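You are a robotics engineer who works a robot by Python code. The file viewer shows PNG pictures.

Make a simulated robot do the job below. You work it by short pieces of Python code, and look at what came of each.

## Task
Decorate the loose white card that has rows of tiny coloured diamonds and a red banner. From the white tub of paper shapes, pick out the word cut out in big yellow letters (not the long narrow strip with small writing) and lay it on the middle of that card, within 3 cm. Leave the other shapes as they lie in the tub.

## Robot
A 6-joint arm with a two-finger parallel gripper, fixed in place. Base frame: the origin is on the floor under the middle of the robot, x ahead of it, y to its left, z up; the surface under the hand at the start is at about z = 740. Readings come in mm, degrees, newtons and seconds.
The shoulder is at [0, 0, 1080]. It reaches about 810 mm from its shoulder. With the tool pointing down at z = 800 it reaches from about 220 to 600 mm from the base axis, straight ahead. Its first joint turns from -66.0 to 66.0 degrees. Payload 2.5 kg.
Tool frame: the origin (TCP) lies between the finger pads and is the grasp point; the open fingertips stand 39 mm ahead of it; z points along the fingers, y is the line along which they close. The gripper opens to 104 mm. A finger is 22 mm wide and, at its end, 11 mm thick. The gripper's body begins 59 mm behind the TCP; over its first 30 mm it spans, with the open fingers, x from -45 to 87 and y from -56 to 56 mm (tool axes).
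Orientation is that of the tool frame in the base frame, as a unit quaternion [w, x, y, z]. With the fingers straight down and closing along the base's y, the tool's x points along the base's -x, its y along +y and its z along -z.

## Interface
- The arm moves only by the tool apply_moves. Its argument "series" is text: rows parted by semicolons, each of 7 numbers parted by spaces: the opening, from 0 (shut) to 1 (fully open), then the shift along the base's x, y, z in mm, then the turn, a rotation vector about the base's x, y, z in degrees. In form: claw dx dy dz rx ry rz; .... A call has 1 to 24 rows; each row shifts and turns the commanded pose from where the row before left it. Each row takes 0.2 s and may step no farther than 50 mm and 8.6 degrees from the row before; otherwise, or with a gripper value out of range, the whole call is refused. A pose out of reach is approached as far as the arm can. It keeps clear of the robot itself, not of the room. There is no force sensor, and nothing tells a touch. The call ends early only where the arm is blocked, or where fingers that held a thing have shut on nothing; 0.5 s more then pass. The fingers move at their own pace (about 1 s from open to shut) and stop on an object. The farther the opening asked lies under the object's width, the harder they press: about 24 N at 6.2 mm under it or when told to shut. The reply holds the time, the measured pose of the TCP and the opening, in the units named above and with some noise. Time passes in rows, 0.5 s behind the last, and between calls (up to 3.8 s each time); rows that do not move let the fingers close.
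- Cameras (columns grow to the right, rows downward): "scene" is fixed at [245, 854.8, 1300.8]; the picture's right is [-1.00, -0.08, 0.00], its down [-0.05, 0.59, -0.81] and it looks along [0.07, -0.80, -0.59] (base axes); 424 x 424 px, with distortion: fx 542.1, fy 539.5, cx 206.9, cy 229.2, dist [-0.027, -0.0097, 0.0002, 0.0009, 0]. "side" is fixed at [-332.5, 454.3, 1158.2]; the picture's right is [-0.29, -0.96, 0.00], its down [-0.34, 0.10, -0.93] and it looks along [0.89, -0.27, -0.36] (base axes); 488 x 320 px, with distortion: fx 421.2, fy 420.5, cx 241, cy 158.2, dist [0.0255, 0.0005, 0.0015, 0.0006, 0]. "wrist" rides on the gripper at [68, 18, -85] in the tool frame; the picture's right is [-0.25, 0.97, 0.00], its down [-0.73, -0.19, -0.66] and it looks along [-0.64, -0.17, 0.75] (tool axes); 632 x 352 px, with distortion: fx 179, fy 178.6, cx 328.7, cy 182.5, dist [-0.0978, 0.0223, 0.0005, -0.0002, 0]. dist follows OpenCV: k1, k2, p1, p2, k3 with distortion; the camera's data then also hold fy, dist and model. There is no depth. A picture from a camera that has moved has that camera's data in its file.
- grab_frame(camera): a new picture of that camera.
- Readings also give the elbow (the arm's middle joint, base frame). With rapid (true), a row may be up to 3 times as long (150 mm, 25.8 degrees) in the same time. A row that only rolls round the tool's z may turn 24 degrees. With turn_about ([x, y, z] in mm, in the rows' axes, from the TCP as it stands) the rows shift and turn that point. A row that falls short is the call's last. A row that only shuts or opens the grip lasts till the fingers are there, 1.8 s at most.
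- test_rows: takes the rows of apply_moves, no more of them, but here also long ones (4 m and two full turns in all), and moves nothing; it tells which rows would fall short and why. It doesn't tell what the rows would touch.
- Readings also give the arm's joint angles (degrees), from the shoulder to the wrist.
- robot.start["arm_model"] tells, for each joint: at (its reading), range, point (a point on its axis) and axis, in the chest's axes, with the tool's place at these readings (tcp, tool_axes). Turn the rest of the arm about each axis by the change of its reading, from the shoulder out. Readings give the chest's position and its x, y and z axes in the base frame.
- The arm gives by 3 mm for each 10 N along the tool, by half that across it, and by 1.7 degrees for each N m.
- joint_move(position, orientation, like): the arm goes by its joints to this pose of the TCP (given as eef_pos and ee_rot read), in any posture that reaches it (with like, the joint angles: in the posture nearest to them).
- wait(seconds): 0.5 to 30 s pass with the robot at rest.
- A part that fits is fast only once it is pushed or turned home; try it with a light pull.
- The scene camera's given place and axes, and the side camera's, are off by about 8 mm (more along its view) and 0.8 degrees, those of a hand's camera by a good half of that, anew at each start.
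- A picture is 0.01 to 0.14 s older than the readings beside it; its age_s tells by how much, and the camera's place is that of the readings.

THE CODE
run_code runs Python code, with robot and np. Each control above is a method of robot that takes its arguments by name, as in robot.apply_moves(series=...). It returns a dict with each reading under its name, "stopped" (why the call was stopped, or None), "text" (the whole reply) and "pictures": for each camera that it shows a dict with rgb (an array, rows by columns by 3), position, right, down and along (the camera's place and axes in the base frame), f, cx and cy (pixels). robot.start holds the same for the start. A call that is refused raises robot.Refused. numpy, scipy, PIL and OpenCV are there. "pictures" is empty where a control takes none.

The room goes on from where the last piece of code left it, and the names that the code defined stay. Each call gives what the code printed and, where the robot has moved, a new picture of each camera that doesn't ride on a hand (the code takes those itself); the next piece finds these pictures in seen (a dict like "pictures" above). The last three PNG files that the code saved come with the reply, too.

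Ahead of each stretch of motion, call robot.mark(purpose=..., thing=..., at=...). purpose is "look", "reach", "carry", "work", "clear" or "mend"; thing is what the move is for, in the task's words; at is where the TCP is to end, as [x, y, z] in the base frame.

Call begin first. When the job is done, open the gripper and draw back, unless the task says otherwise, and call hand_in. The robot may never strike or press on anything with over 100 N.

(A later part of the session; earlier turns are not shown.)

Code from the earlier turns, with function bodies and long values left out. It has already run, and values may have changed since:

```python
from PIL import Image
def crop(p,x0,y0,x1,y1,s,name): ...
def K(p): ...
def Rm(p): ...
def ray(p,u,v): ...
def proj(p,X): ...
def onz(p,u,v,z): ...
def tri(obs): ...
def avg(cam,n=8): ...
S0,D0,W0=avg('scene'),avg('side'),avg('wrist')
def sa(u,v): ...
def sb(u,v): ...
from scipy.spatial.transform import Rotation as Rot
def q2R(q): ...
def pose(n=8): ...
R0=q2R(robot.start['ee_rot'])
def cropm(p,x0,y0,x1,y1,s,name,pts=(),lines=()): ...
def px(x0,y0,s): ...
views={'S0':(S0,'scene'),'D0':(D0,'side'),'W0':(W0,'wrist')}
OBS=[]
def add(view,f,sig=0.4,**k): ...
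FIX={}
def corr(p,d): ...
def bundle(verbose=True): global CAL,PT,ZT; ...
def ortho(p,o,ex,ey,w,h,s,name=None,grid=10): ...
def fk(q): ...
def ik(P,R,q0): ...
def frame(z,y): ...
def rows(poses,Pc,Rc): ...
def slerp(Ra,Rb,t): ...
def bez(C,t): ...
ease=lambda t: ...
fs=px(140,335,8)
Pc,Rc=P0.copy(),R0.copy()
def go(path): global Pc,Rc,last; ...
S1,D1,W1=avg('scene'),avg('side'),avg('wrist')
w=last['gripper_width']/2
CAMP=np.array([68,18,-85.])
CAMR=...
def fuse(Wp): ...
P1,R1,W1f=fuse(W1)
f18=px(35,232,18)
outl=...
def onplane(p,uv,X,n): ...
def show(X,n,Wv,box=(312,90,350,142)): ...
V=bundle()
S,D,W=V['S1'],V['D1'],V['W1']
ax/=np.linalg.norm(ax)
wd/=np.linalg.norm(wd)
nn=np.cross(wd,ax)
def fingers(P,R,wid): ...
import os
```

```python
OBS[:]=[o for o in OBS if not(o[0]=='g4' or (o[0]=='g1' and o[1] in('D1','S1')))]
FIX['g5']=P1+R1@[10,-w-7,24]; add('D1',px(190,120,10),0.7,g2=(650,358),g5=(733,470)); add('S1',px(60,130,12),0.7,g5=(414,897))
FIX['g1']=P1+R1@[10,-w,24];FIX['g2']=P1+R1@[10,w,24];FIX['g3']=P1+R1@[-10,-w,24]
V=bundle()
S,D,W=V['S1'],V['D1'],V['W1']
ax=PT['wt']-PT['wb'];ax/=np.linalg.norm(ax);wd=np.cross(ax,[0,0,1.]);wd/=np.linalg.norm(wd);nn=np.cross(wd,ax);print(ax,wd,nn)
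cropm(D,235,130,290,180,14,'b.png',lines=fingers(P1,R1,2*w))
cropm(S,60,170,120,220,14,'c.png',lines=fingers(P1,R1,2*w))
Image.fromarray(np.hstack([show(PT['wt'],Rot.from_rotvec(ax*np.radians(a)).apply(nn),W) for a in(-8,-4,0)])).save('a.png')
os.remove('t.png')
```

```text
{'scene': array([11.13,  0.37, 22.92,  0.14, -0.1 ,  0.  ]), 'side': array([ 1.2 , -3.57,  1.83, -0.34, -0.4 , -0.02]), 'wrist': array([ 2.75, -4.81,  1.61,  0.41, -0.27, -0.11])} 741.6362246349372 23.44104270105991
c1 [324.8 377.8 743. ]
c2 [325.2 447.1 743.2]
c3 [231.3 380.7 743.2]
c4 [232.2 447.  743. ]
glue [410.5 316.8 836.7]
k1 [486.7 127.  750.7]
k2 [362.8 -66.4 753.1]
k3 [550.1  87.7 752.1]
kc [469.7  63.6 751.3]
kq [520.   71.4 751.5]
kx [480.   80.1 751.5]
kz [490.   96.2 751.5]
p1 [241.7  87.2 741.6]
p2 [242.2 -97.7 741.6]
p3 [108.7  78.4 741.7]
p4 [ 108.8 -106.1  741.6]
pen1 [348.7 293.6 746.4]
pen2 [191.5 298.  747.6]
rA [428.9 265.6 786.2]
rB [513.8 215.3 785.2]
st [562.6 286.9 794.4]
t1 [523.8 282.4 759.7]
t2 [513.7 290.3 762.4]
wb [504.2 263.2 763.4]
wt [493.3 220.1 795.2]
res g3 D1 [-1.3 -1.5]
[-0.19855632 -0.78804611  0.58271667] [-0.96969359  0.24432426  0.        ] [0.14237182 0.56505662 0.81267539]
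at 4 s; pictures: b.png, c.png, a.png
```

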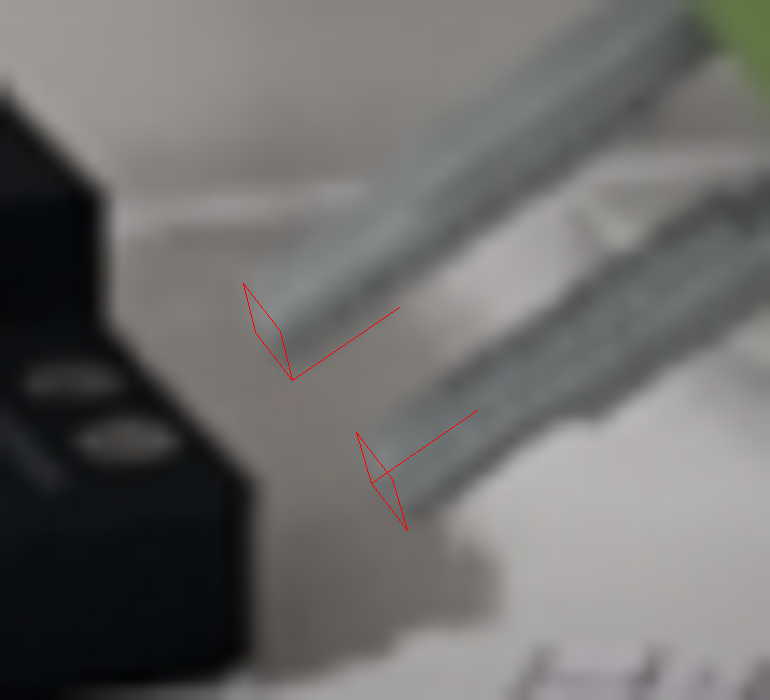

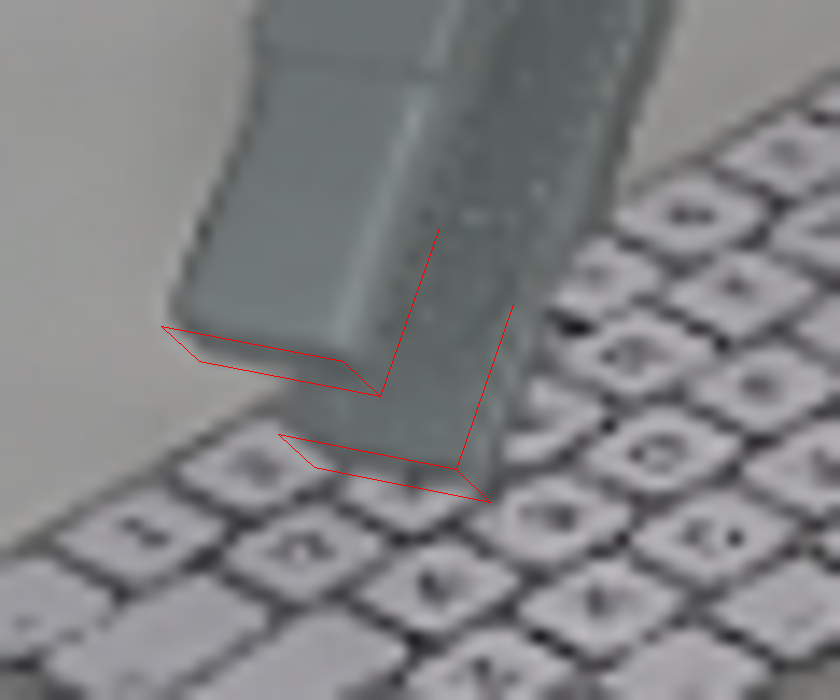

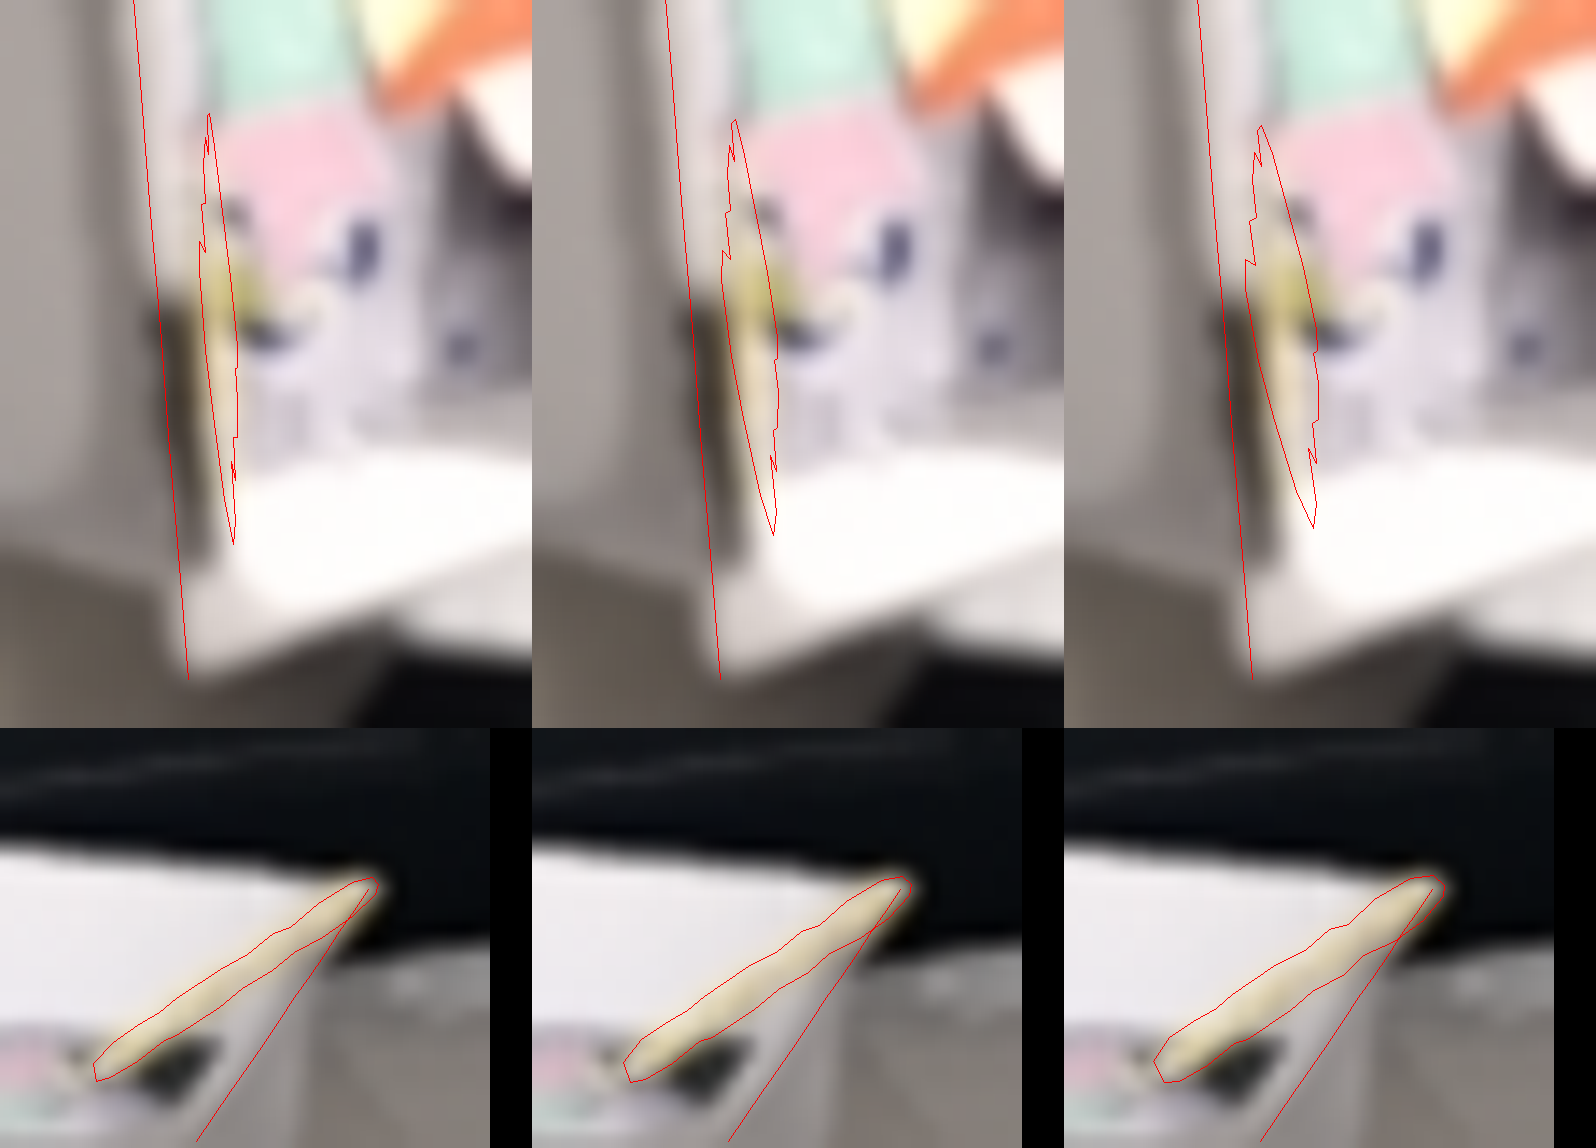

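```python
nw=Rot.from_rotvec(ax*np.radians(-7)).apply(nn); X0w=PT['wt']-0.3*nw
O=np.array([onplane(S,f18(*u),X0w,nw) for u in outl])
rim=PT['rA']-PT['rB'];rim/=np.linalg.norm(rim)
Rg=frame(np.cross(rim,nw),nw); print(Rg.round(3), np.degrees(np.arccos(-ax@Rg[:,2])))
print(((O-X0w)@Rg).round(1)[:,[0,2]].tolist())
print(((np.linspace(PT['rB'],PT['rA'],9)-X0w)@Rg).round(1))
for u in[(690,352),(800,432),(950,535)]: print((onz(S,*f18(*u),785.6)-X0w)@Rg)
Pn=X0w+Rg@[-1,0,-22.5-6]
print(Pn,ik(Pn,Rg,np.array(last['joint angles'])))
```

```text
[[-0.876  0.259  0.406]
 [ 0.48   0.531  0.698]
 [-0.034  0.807 -0.59 ]] 12.966143249117781
[[1.5, -1.4], [6.1, -2.1], [11.1, 1.0], [12.7, 6.4], [11.4, 12.6], [14.5, 16.0], [14.1, 22.2], [16.7, 26.2], [18.4, 34.3], [16.9, 37.3], [19.7, 42.1], [19.6, 47.6], [16.7, 51.5], [5.4, 56.3], [-0.4, 54.2], [-1.7, 49.7], [-1.2, 44.8], [-3.5, 42.0], [-5.3, 33.4], [-4.4, 27.4], [-7.1, 22.9], [-4.9, 18.7], [-8.7, 14.1], [-9.1, 7.1], [-4.8, 1.8], [1.5, -1.4]]
[[-19.9  -5.   10.8]
 [ -7.6  -4.3  10.8]
 [  4.7  -3.6  10.8]
 [ 17.   -2.9  10.8]
 [ 29.3  -2.3  10.8]
 [ 41.7  -1.6  10.8]
 [ 54.   -0.9  10.8]
 [ 66.3  -0.2  10.8]
 [ 78.6   0.5  10.8]]
[13.10508233 -4.36967277  9.11549432]
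[28.04652025 -2.4339174  10.89480207]
[47.38123481 -0.20451774 12.820644  ]
[482.5846243  199.6071721  811.80370085] (array([-7.74763286e+00,  6.57305168e+01, -7.76735365e-24,  1.00969755e+02,
        1.04206749e+02,  5.42325146e+01, -9.23015801e+01]), np.float64(0.0009082945151759989))
at 4 s; pictures: none, as the robot has not moved
```

```python
off=(P1-Pc)*0.7
Pn=X0w+Rg@[1.5,0,-22.3-5]-off
N=7;Pa,Ra=Pc.copy(),Rc.copy()
path=[(0.12,bez([Pa,Pn-30*Rg[:,2],Pn],ease((i+1)/N)),slerp(Ra,Rg,ease(min(1,(i+1)/(N-1))))) for i in range(N)]
print(robot.test_rows(series=rows(path,Pc,Rc))['text'])
robot.mark(purpose='reach',thing='word cut out in big yellow letters',at=(X0w+Rg@[1.5,0,-12.5]).round(1).tolist())
go(path)
S2,D2,W2=avg('scene'),avg('side'),avg('wrist')
P2,R2,W2f=fuse(W2); print('TCP in word frame',(P2-X0w)@Rg)
L=fingers(P2,R2,last['gripper_width'])+[O,np.linspace(PT['rA'],PT['rB'],12)]
def both(p,box,s,name,L):
    a=crop(p,*box,s,name);b=cropm(p,*box,s,name,lines=L);Image.fromarray(np.hstack([np.array(a),np.array(b)])).save(name)
both(corr(W2f,CAL['wrist']),(285,105,355,190),11,'a.png',L)
both(corr(S2,CAL['scene']),(45,215,100,280),14,'b.png',L)
both(corr(D2,CAL['side']),(205,155,255,200),15,'c.png',L)
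```

```text
every row is in reach
clock: 5.4
eef_pos: [480.5, 202.4, 811.3]
ee_rot: [0.126, 0.214, 0.865, 0.436]
gripper_width: 12.2
joint angles: [-8.0, 66.0, 0.0, 100.8, 104.3, 54.4, -92.3]
elbow: [309.0, 43.9, 1187.9]
joints allow a turn about the tool's z of: [260.0, -80.0]
chest position: [0.7, 0.0, 1080.5]
chest axes: [[1.0, 0.0, 0.0], [0.0, 1.0, 0.0], [0.0, 0.0, 1.0]] None
cmd [479.7 201.9 811.9] rot err [0.21 0.07 0.02]
cam-implied [481.4 200.5 809.9] read [480.5, 202.4, 811.3] cmd [479.7 201.9 811.9]
TCP in word frame [  1.6207157   -0.24647267 -27.36227696]
at 5 s; pictures: scene, side, a.png, b.png, c.png
```

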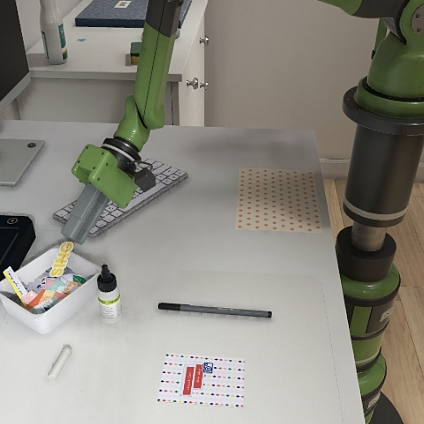

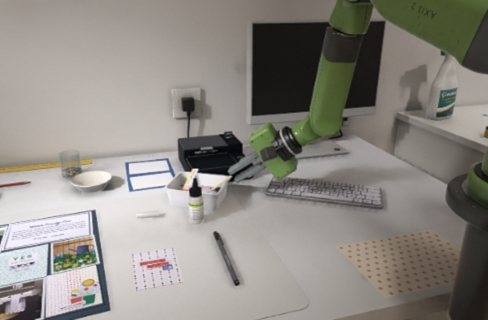

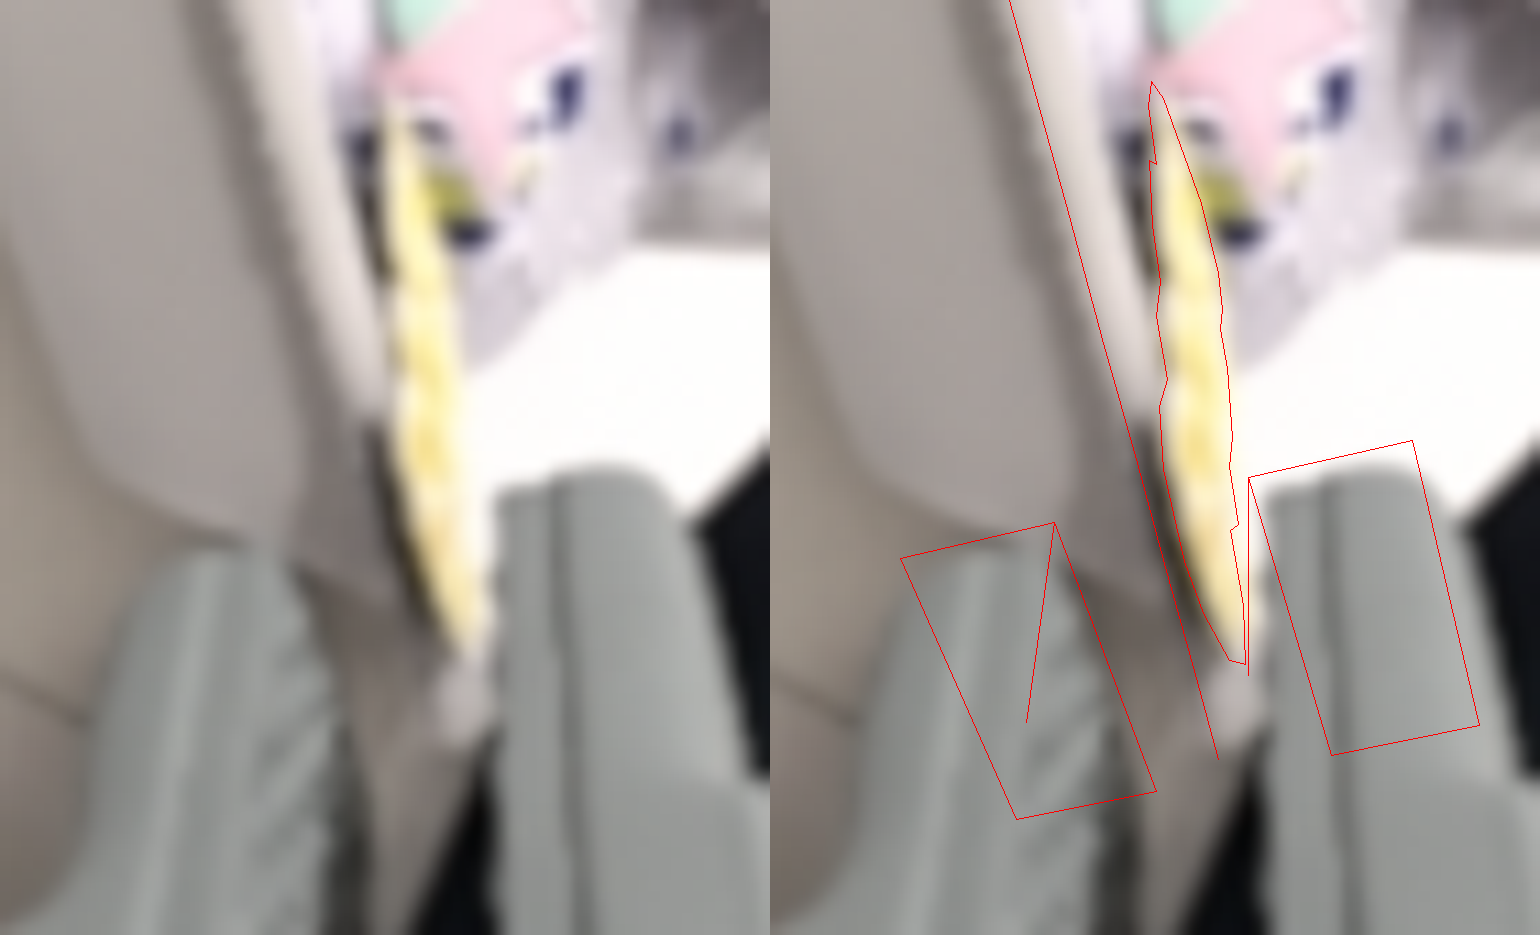

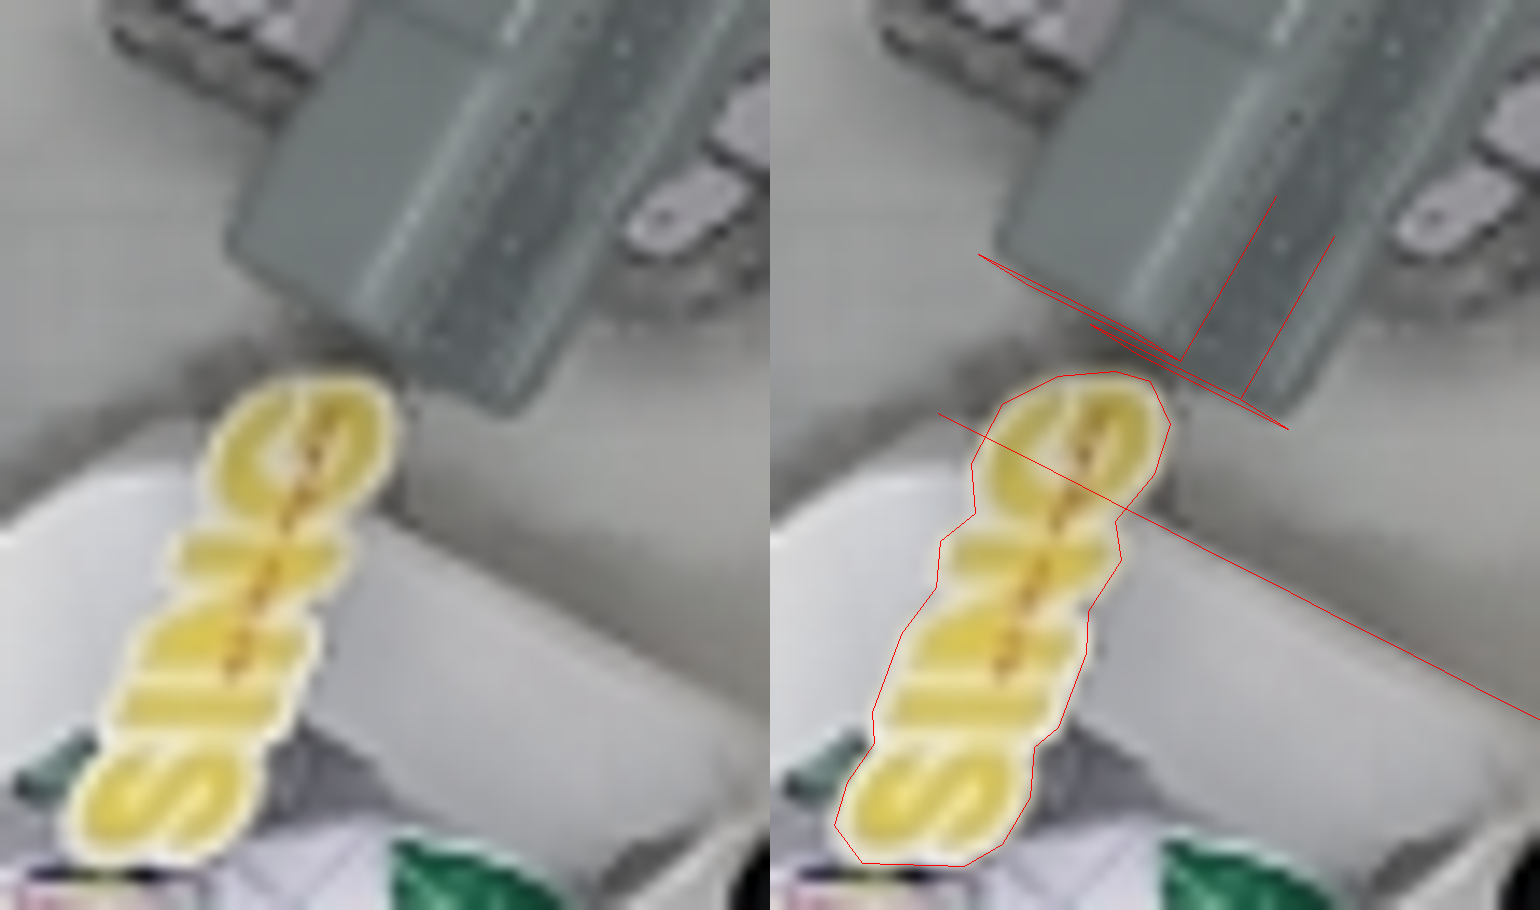

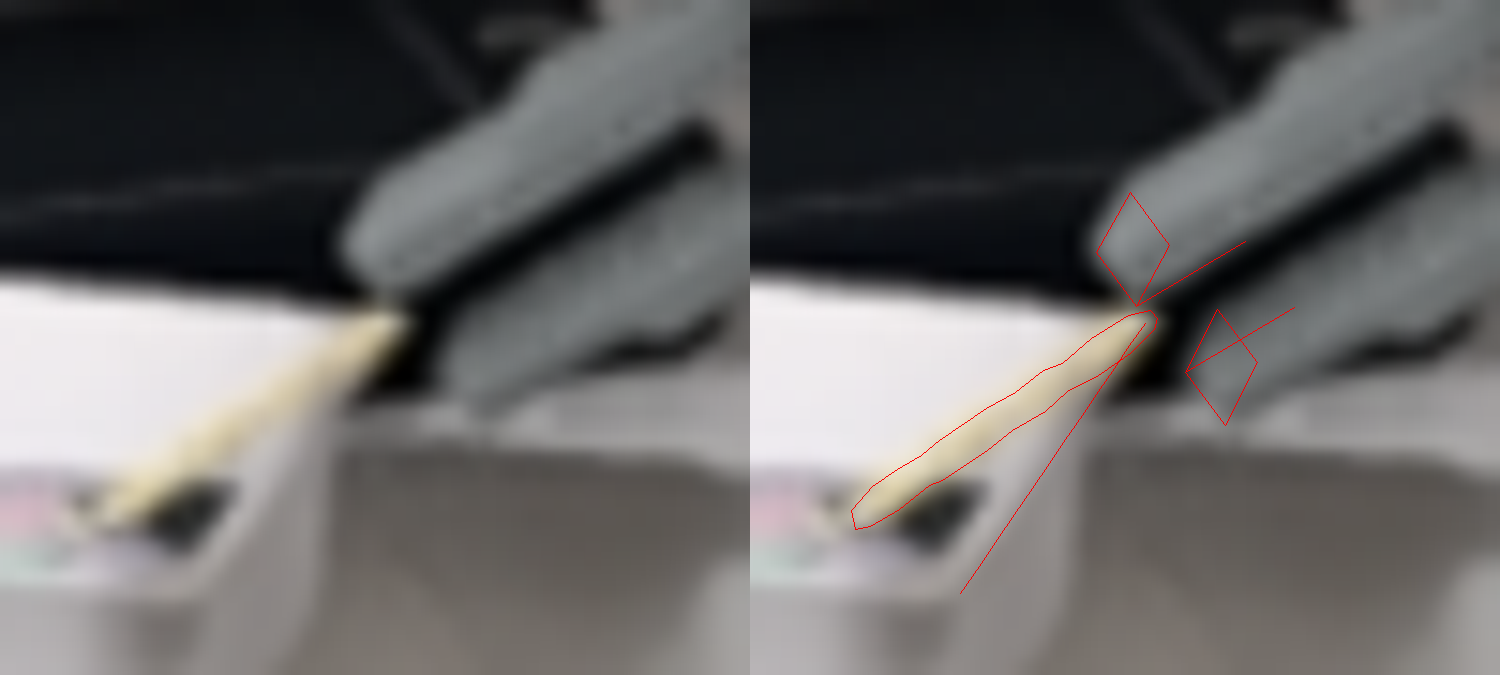

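```python
Pa=Pc.copy();Pg=Pa+Rg@[0,0.8,14.2]
path=[(0.12,Pa+(Pg-Pa)*t,Rg) for t in(.35,.75,1)]+[(0.12,Pg,Rg),(0,Pg,Rg)]
go(path)
S3,D3,W3=avg('scene'),avg('side'),avg('wrist')
P3,R3,W3f=fuse(W3); print('TCP in word frame',(P3-X0w)@Rg)
L=fingers(P3,R3,last['gripper_width'])+[O,np.linspace(PT['rA'],PT['rB'],12)]
both(corr(W3f,CAL['wrist']),(285,105,355,190),11,'a.png',L)
both(corr(S3,CAL['scene']),(45,215,100,280),14,'b.png',L)
both(corr(D3,CAL['side']),(205,155,255,200),15,'c.png',L)
```

```text
clock: 6.9
eef_pos: [486.9, 212.9, 802.9]
ee_rot: [0.126, 0.214, 0.865, 0.436]
gripper_width: 1.0
joint angles: [-9.4, 67.6, 0.0, 98.1, 105.1, 53.4, -90.8]
elbow: [311.4, 52.6, 1181.1]
joints allow a turn about the tool's z of: [260.0, -80.0]
chest position: [0.7, 0.0, 1080.5]
chest axes: [[1.0, 0.0, 0.0], [0.0, 1.0, 0.0], [0.0, 0.0, 1.0]] None
cmd [485.7 212.2 804.2] rot err [0.21 0.07 0.02]
cam-implied [488.7 212.7 802.6] read [486.9, 212.9, 802.9] cmd [485.7 212.2 804.2]
TCP in word frame [  1.37346793   1.12627403 -12.23818468]
at 7 s; pictures: scene, side, a.png, b.png, c.png
```

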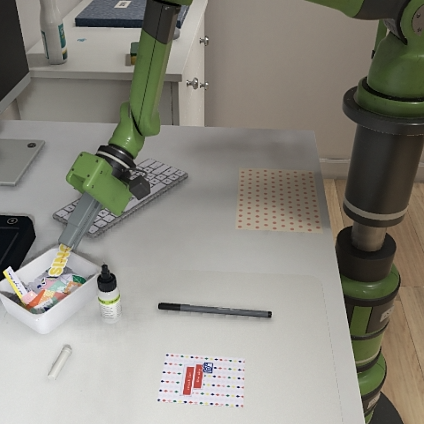

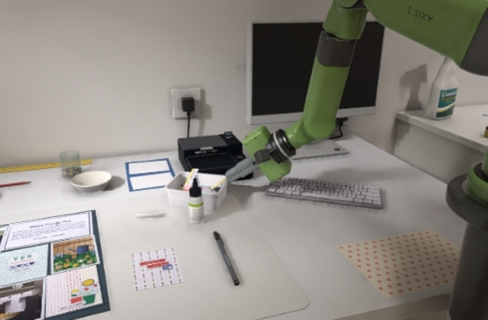

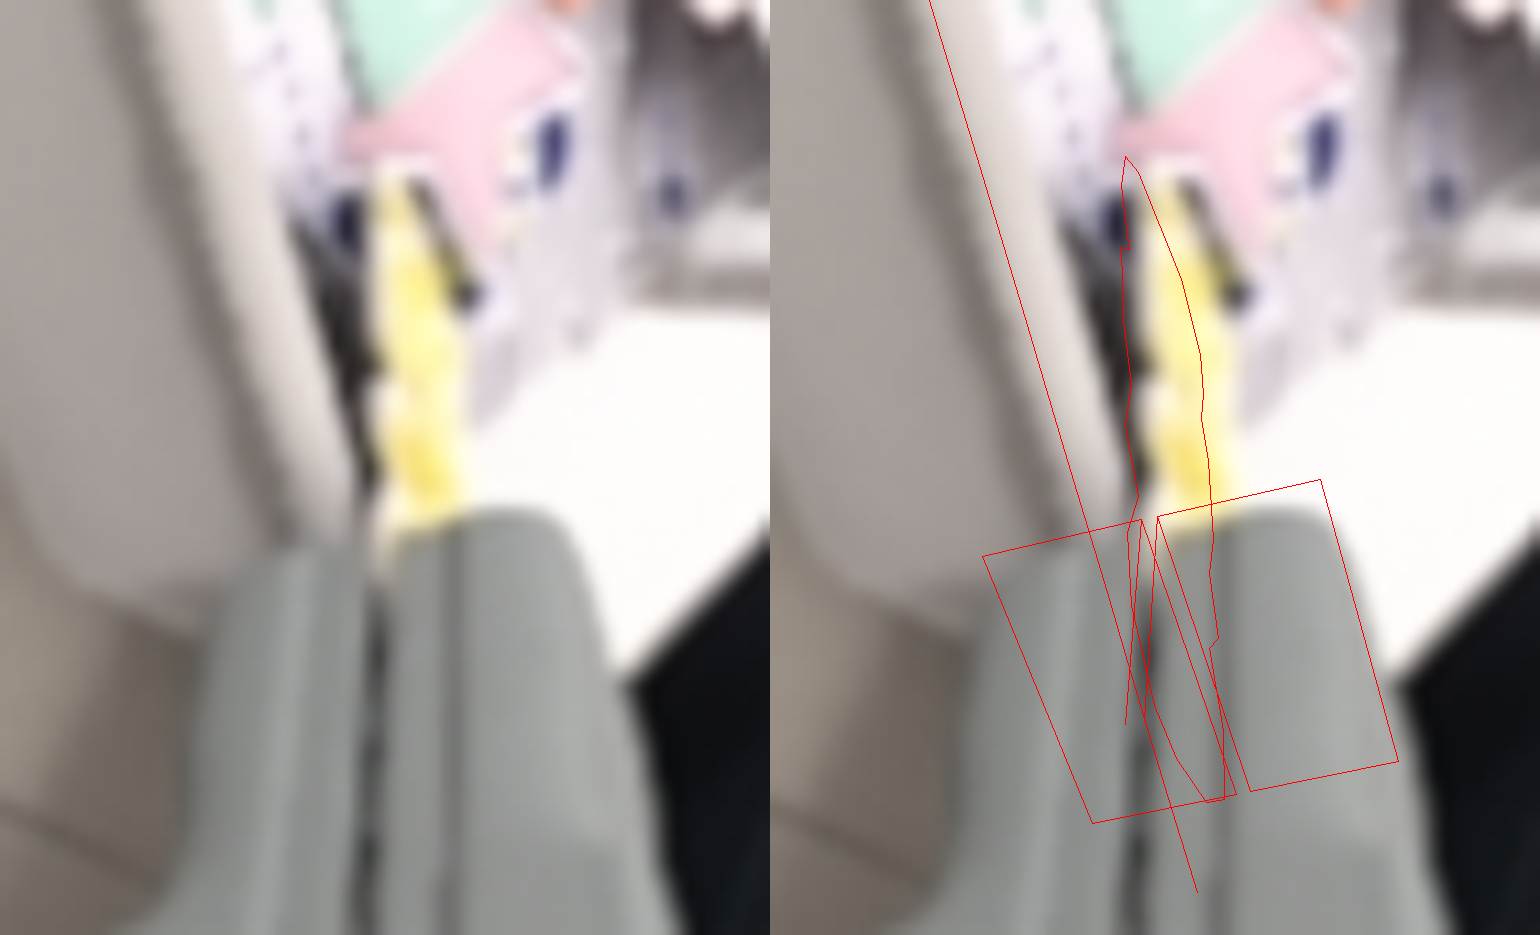

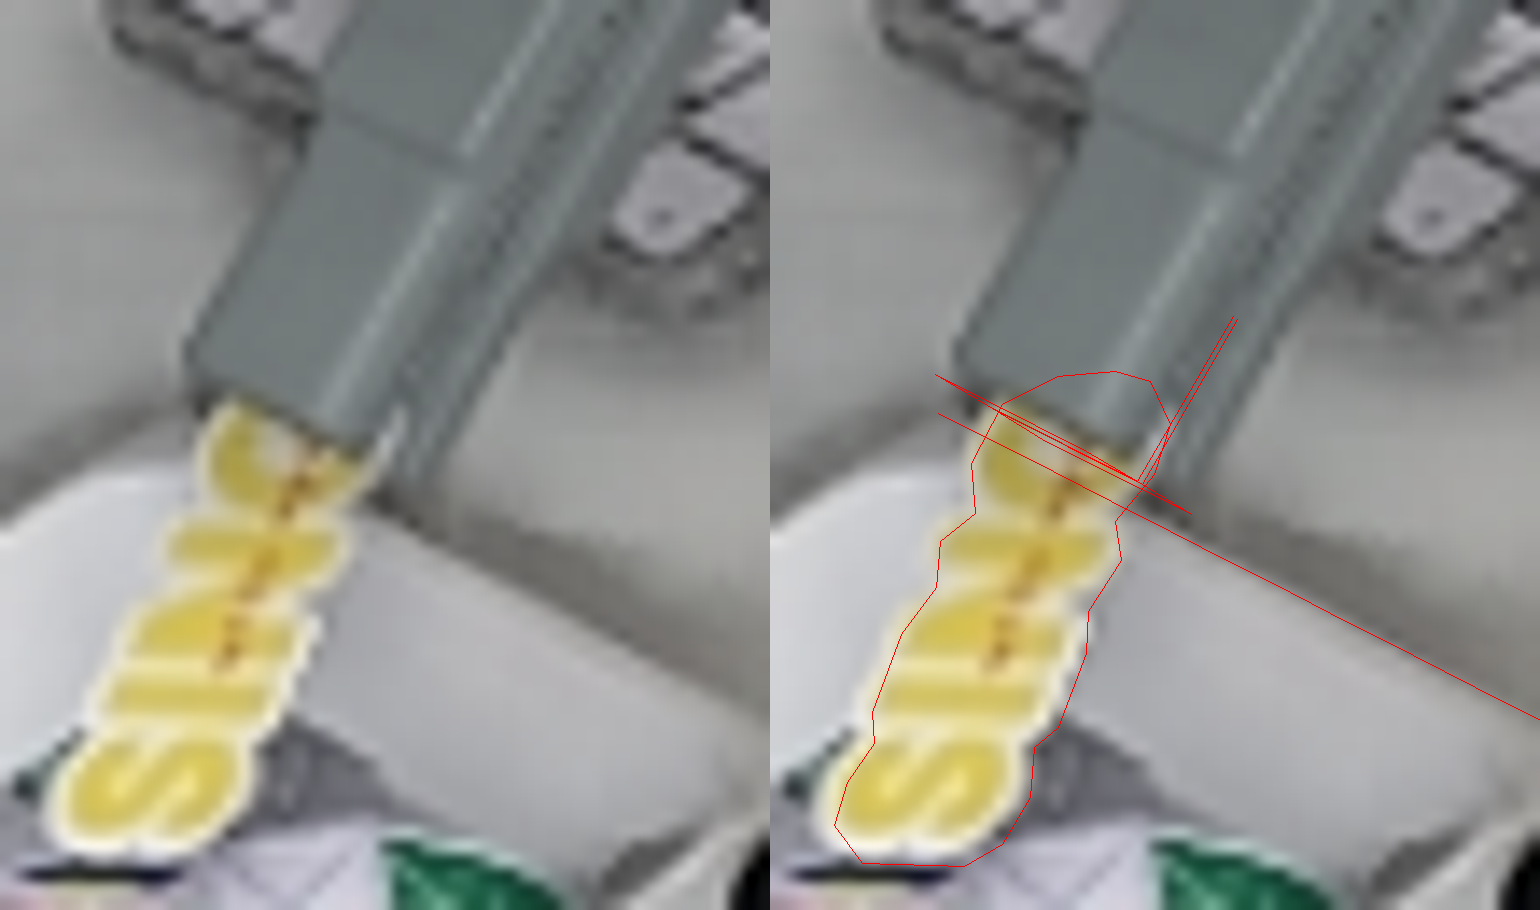

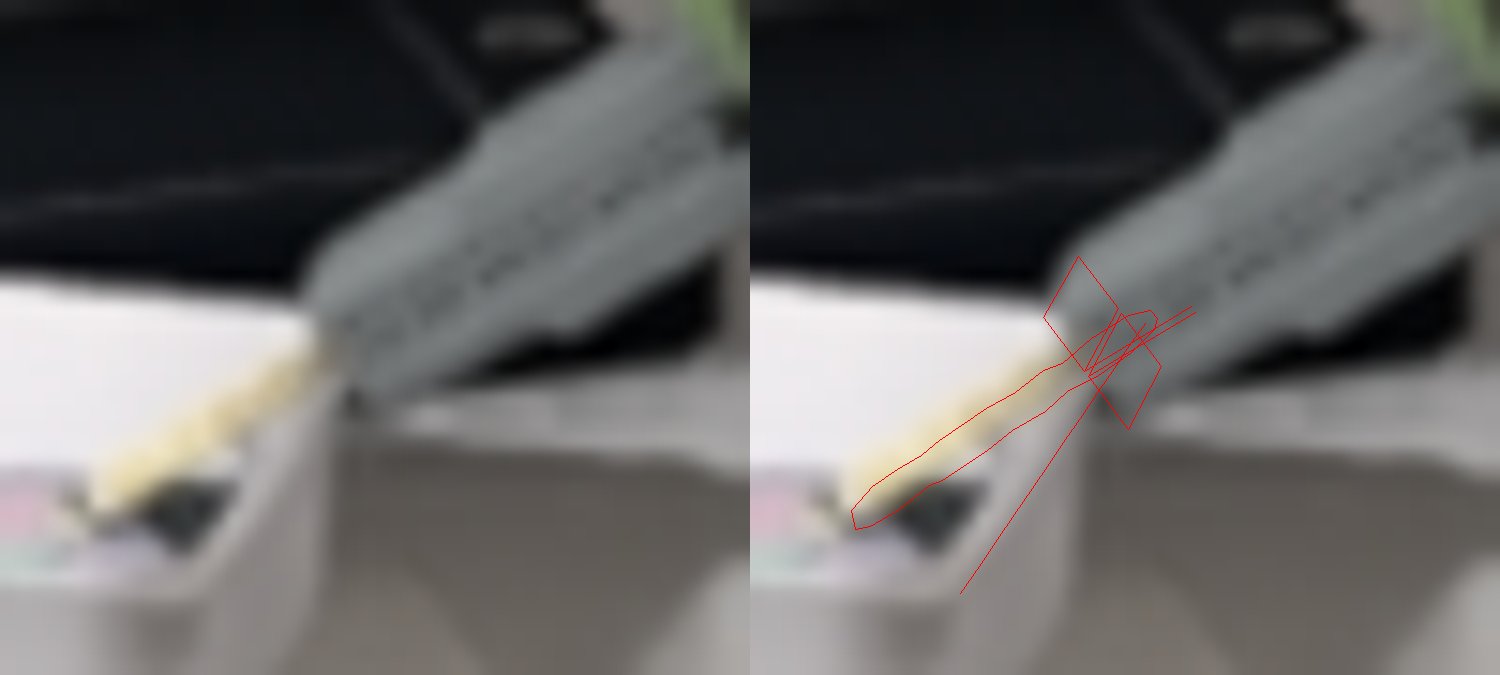

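```python
cc=np.array([onz(V['S0'],*fs(u,v),743.1) for u,v in[(205,143),(840,187),(828,582),(133,537)]]);CARD=cc.mean(0);print(CARD)
Ot=(O-P3)@R3;Ot[:,1]=0
at=R3.T@(-ax);at[1]=0;at/=np.linalg.norm(at)
Ft=frame(at,[0,1,0]);Of=Ot@Ft;print(Of.min(0),Of.max(0))
far_t=Ft@np.array([(Of[:,0].min()+Of[:,0].max())/2,0,Of[:,2].max()]);LEN=np.ptp(Of[:,2])
th=np.radians(36);Rp=frame([0,np.cos(th),-np.sin(th)],[0,0,1])@Ft.T
Pp=CARD+[0,LEN/2+1.5,1]-Rp@far_t
Ph=Pp+[0,0,14]
Pa,Ra=Pc.copy(),Rc.copy();N=20
C=[Pa,Pa+[-8,-14,130],(Pa+Ph)/2+[0,-30,170],Ph+[0,0,140],Ph]
path=[(0,bez(C,ease((i+1)/N)),slerp(Ra,Rp,ease(np.clip((i-3)/(N-7),0,1)))) for i in range(N)]
body=np.array([[x,y,z] for x in(-45,0,45) for y in(-56,56) for z in(-59,-89)])
fing=np.array([[x,-15,z] for x in(-11,11) for z in(20,0,-30,-59)])
pr=Pa
for g,P,R in path:
    A=np.vstack([Ot,body,fing])@R.T+P
    dg=np.hypot(np.linalg.norm(A[:,:2]-PT['glue'][:2],axis=1),np.maximum(0,A[:,2]-842)).min()
    print(P.round(),round(np.linalg.norm(P-pr)),'word low',(Ot@R.T+P)[:,2].min().round(),'body low',(body@R.T+P)[:,2].min().round(),'glue',dg.round());pr=P
print(robot.test_rows(series=rows(path,Pc,Rc))['text'])
```

```text
[276.13122311 412.1937286  743.1       ]
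[-16.94068911   0.          10.56671902] [ 6.82673889  0.         67.65285948]
[485. 212. 808.] 4 word low 767.0 body low 796.0 glue 100.0
[484. 211. 818.] 10 word low 778.0 body low 806.0 glue 99.0
[482. 211. 834.] 16 word low 793.0 body low 822.0 glue 97.0
[477. 212. 852.] 19 word low 812.0 body low 840.0 glue 93.0
[469. 215. 872.] 22 word low 832.0 body low 860.0 glue 84.0
[457. 222. 891.] 24 word low 851.0 body low 879.0 glue 71.0
[441. 233. 908.] 25 word low 868.0 body low 895.0 glue 58.0
[422. 247. 921.] 27 word low 881.0 body low 908.0 glue 49.0
[400. 265. 929.] 29 word low 889.0 body low 915.0 glue 48.0
[376. 285. 932.] 31 word low 892.0 body low 918.0 glue 56.0
[353. 306. 929.] 32 word low 889.0 body low 914.0 glue 72.0
[331. 327. 921.] 31 word low 881.0 body low 905.0 glue 87.0
[312. 345. 908.] 30 word low 868.0 body low 891.0 glue 99.0
[297. 361. 890.] 28 word low 850.0 body low 874.0 glue 107.0
[285. 373. 870.] 26 word low 830.0 body low 853.0 glue 104.0
[278. 381. 849.] 24 word low 810.0 body low 832.0 glue 105.0
[273. 385. 830.] 21 word low 790.0 body low 812.0 glue 108.0
[272. 387. 813.] 17 word low 773.0 body low 796.0 glue 110.0
[271. 387. 802.] 11 word low 762.0 body low 785.0 glue 110.0
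[271. 388. 798.] 4 word low 758.0 body low 781.0 glue 110.0
every row is in reach
at 7 s; pictures: scene, side
```

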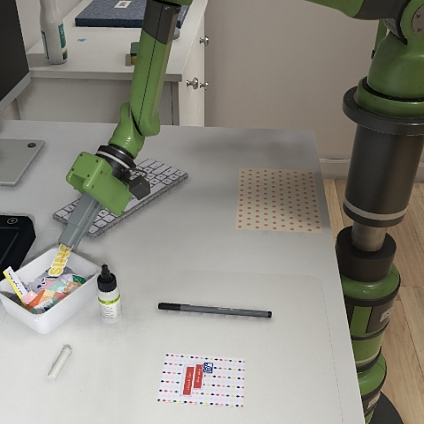

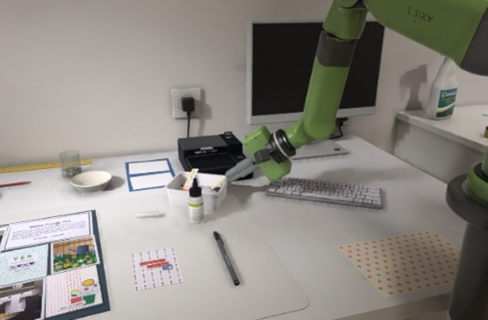

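```python
robot.mark(purpose='carry',thing='word cut out in big yellow letters, to the middle of the card',at=Pp.round(1).tolist())
go(path)
S4,D4,W4=avg('scene'),avg('side'),avg('wrist')
P4,R4,W4f=fuse(W4)
L=fingers(P4,R4,last['gripper_width'])+[Ot@R4.T+P4,np.array([PT[k] for k in['c1','c2','c4','c3','c1']])]
both(corr(W4f,CAL['wrist']),(220,30,370,230),5,'a.png',L)
both(corr(S4,CAL['scene']),(150,315,255,415),7.5,'b.png',L)
both(corr(D4,CAL['side']),(120,200,250,300),6,'c.png',L)
```

```text
clock: 11.2
eef_pos: [270.7, 387.4, 795.9]
ee_rot: [0.098, 0.052, 0.886, 0.451]
gripper_width: 1.0
joint angles: [-44.8, 66.3, 0.0, 118.7, 132.8, 69.7, -121.1]
elbow: [221.2, 218.8, 1188.8]
joints allow a turn about the tool's z of: [290.0, -50.0]
chest position: [0.7, 0.0, 1080.5]
chest axes: [[1.0, 0.0, 0.0], [0.0, 1.0, 0.0], [0.0, 0.0, 1.0]] None
cmd [271.1 387.5 797.9] rot err [-0.02  0.22 -0.06]
cam-implied [270.3 387.  795.3] read [270.7, 387.4, 795.9] cmd [271.1 387.5 797.9]
at 11 s; pictures: scene, side, a.png, b.png, c.png
```

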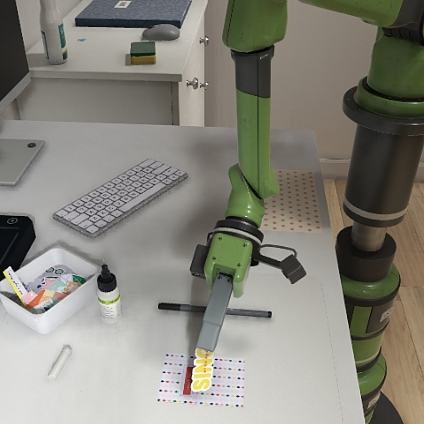

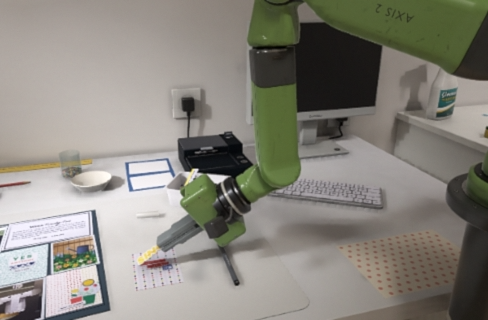

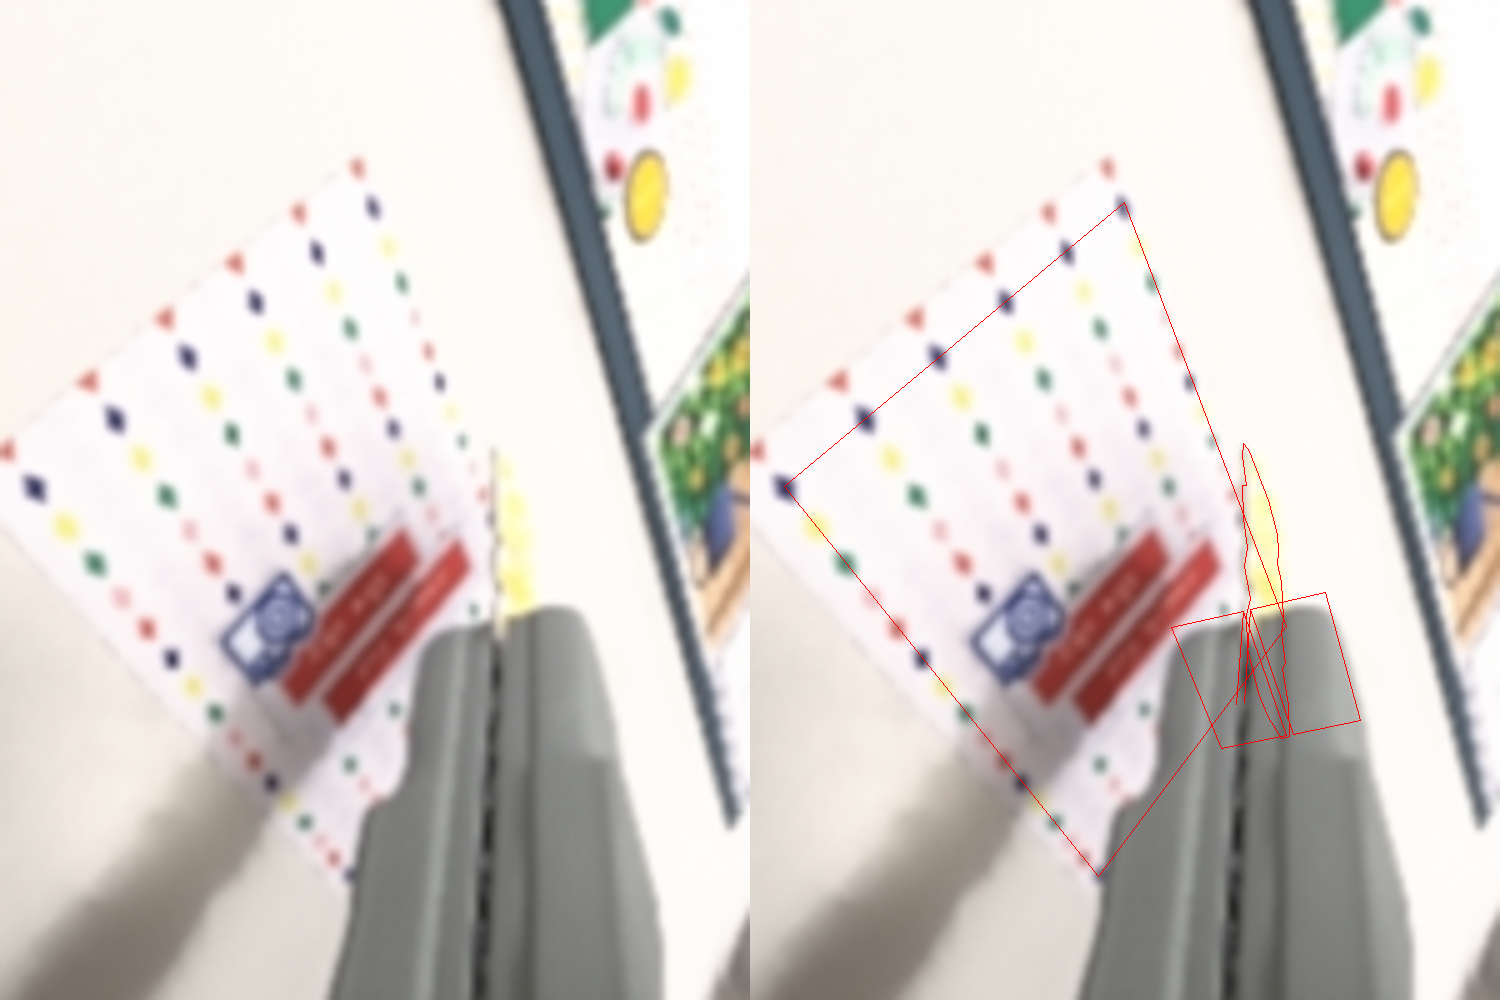

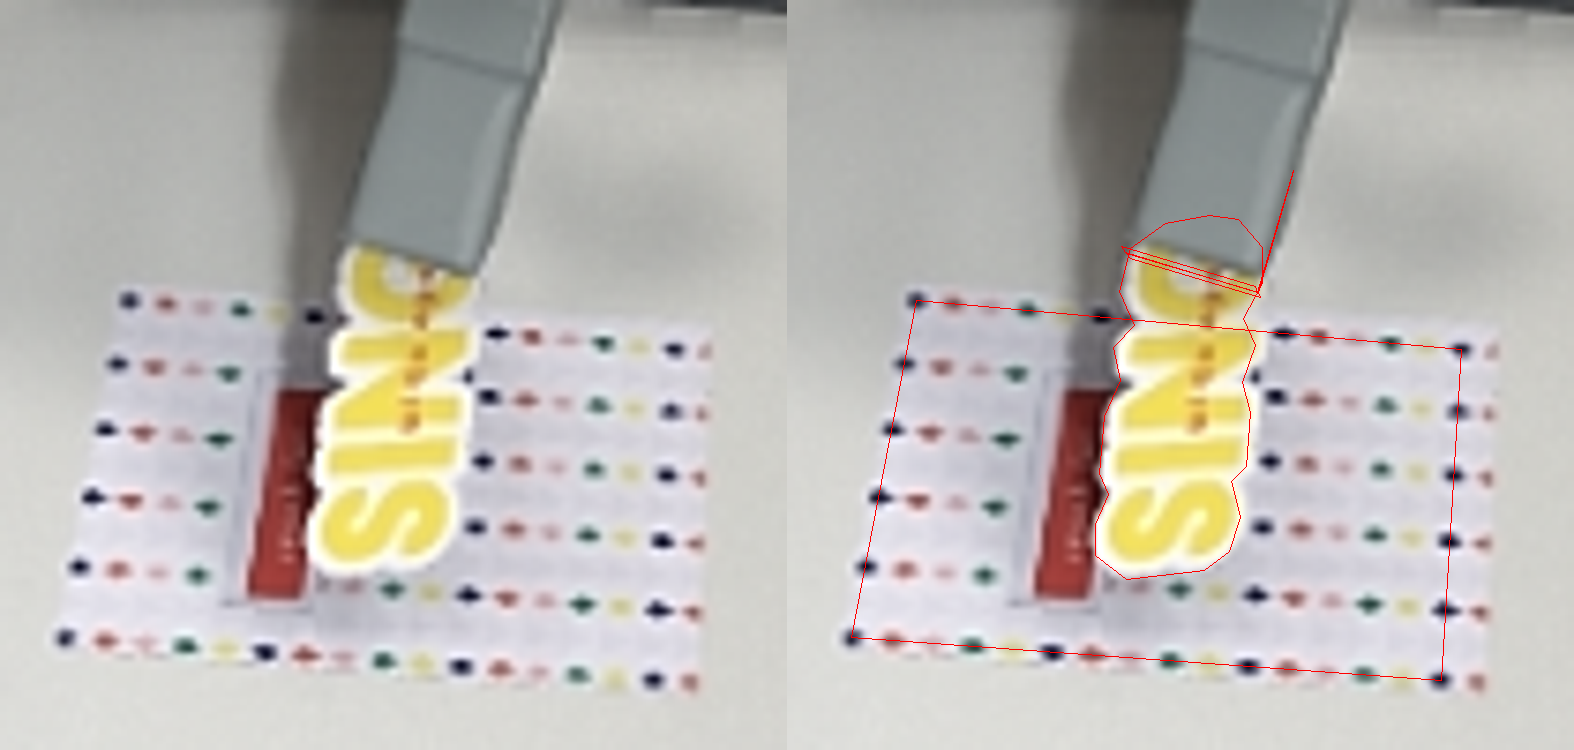

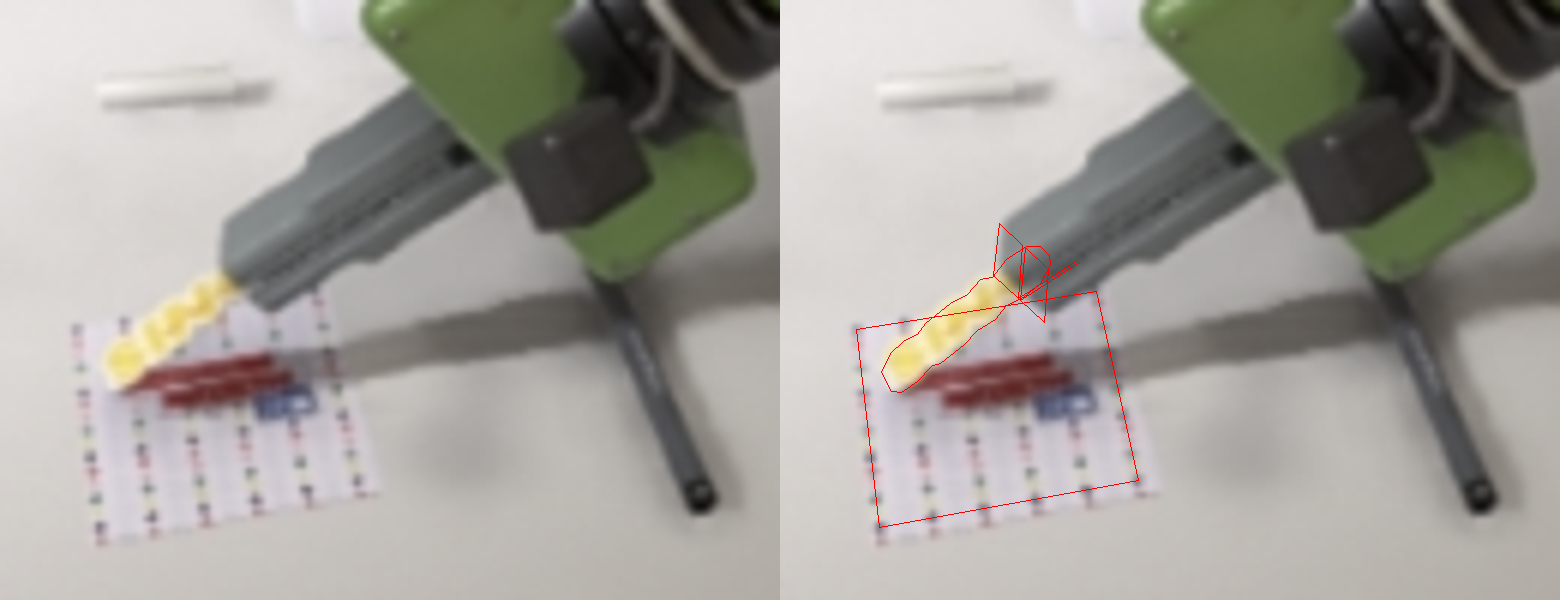

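```python
dz=(Ot@R4.T+P4)[:,2].min()-743.1-0.8;print(dz)
Pa=Pc.copy();Pd=Pa+[0.5,0.5,-dz]
go([(0,Pa+(Pd-Pa)*t,Rp) for t in(.35,.75,1)])
robot.mark(purpose='clear',thing='word cut out in big yellow letters',at=(Pd+[0,-30,0]).round(1).tolist())
go([(0.23,Pd,Rp)])
S5,D5,W5=avg('scene'),avg('side'),avg('wrist')
crop(W5,220,60,390,250,5,'a.png');crop(S5,150,315,255,415,8,'b.png');crop(D5,120,200,250,300,8,'c.png')
```

```text
12.29527051510713
clock: 12.1
eef_pos: [272.8, 388.9, 784.1]
ee_rot: [0.098, 0.052, 0.886, 0.451]
gripper_width: 1.0
joint angles: [-44.6, 68.6, 0.0, 117.0, 132.5, 70.2, -121.5]
elbow: [226.0, 223.1, 1173.3]
joints allow a turn about the tool's z of: [290.0, -50.0]
chest position: [0.7, 0.0, 1080.5]
chest axes: [[1.0, 0.0, 0.0], [0.0, 1.0, 0.0], [0.0, 0.0, 1.0]] None
cmd [271.6 388.  785.6] rot err [-0.02  0.22 -0.06]
clock: 12.9
eef_pos: [272.9, 388.9, 783.9]
ee_rot: [0.098, 0.052, 0.886, 0.451]
gripper_width: 23.8
joint angles: [-44.6, 68.6, 0.0, 116.9, 132.5, 70.2, -121.5]
elbow: [226.0, 223.1, 1173.3]
joints allow a turn about the tool's z of: [290.0, -50.0]
chest position: [0.7, 0.0, 1080.5]
chest axes: [[1.0, 0.0, 0.0], [0.0, 1.0, 0.0], [0.0, 0.0, 1.0]] None
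cmd [271.6 388.  785.6] rot err [-0.02  0.22 -0.06]
at 13 s; pictures: scene, side, a.png, b.png, c.png
```

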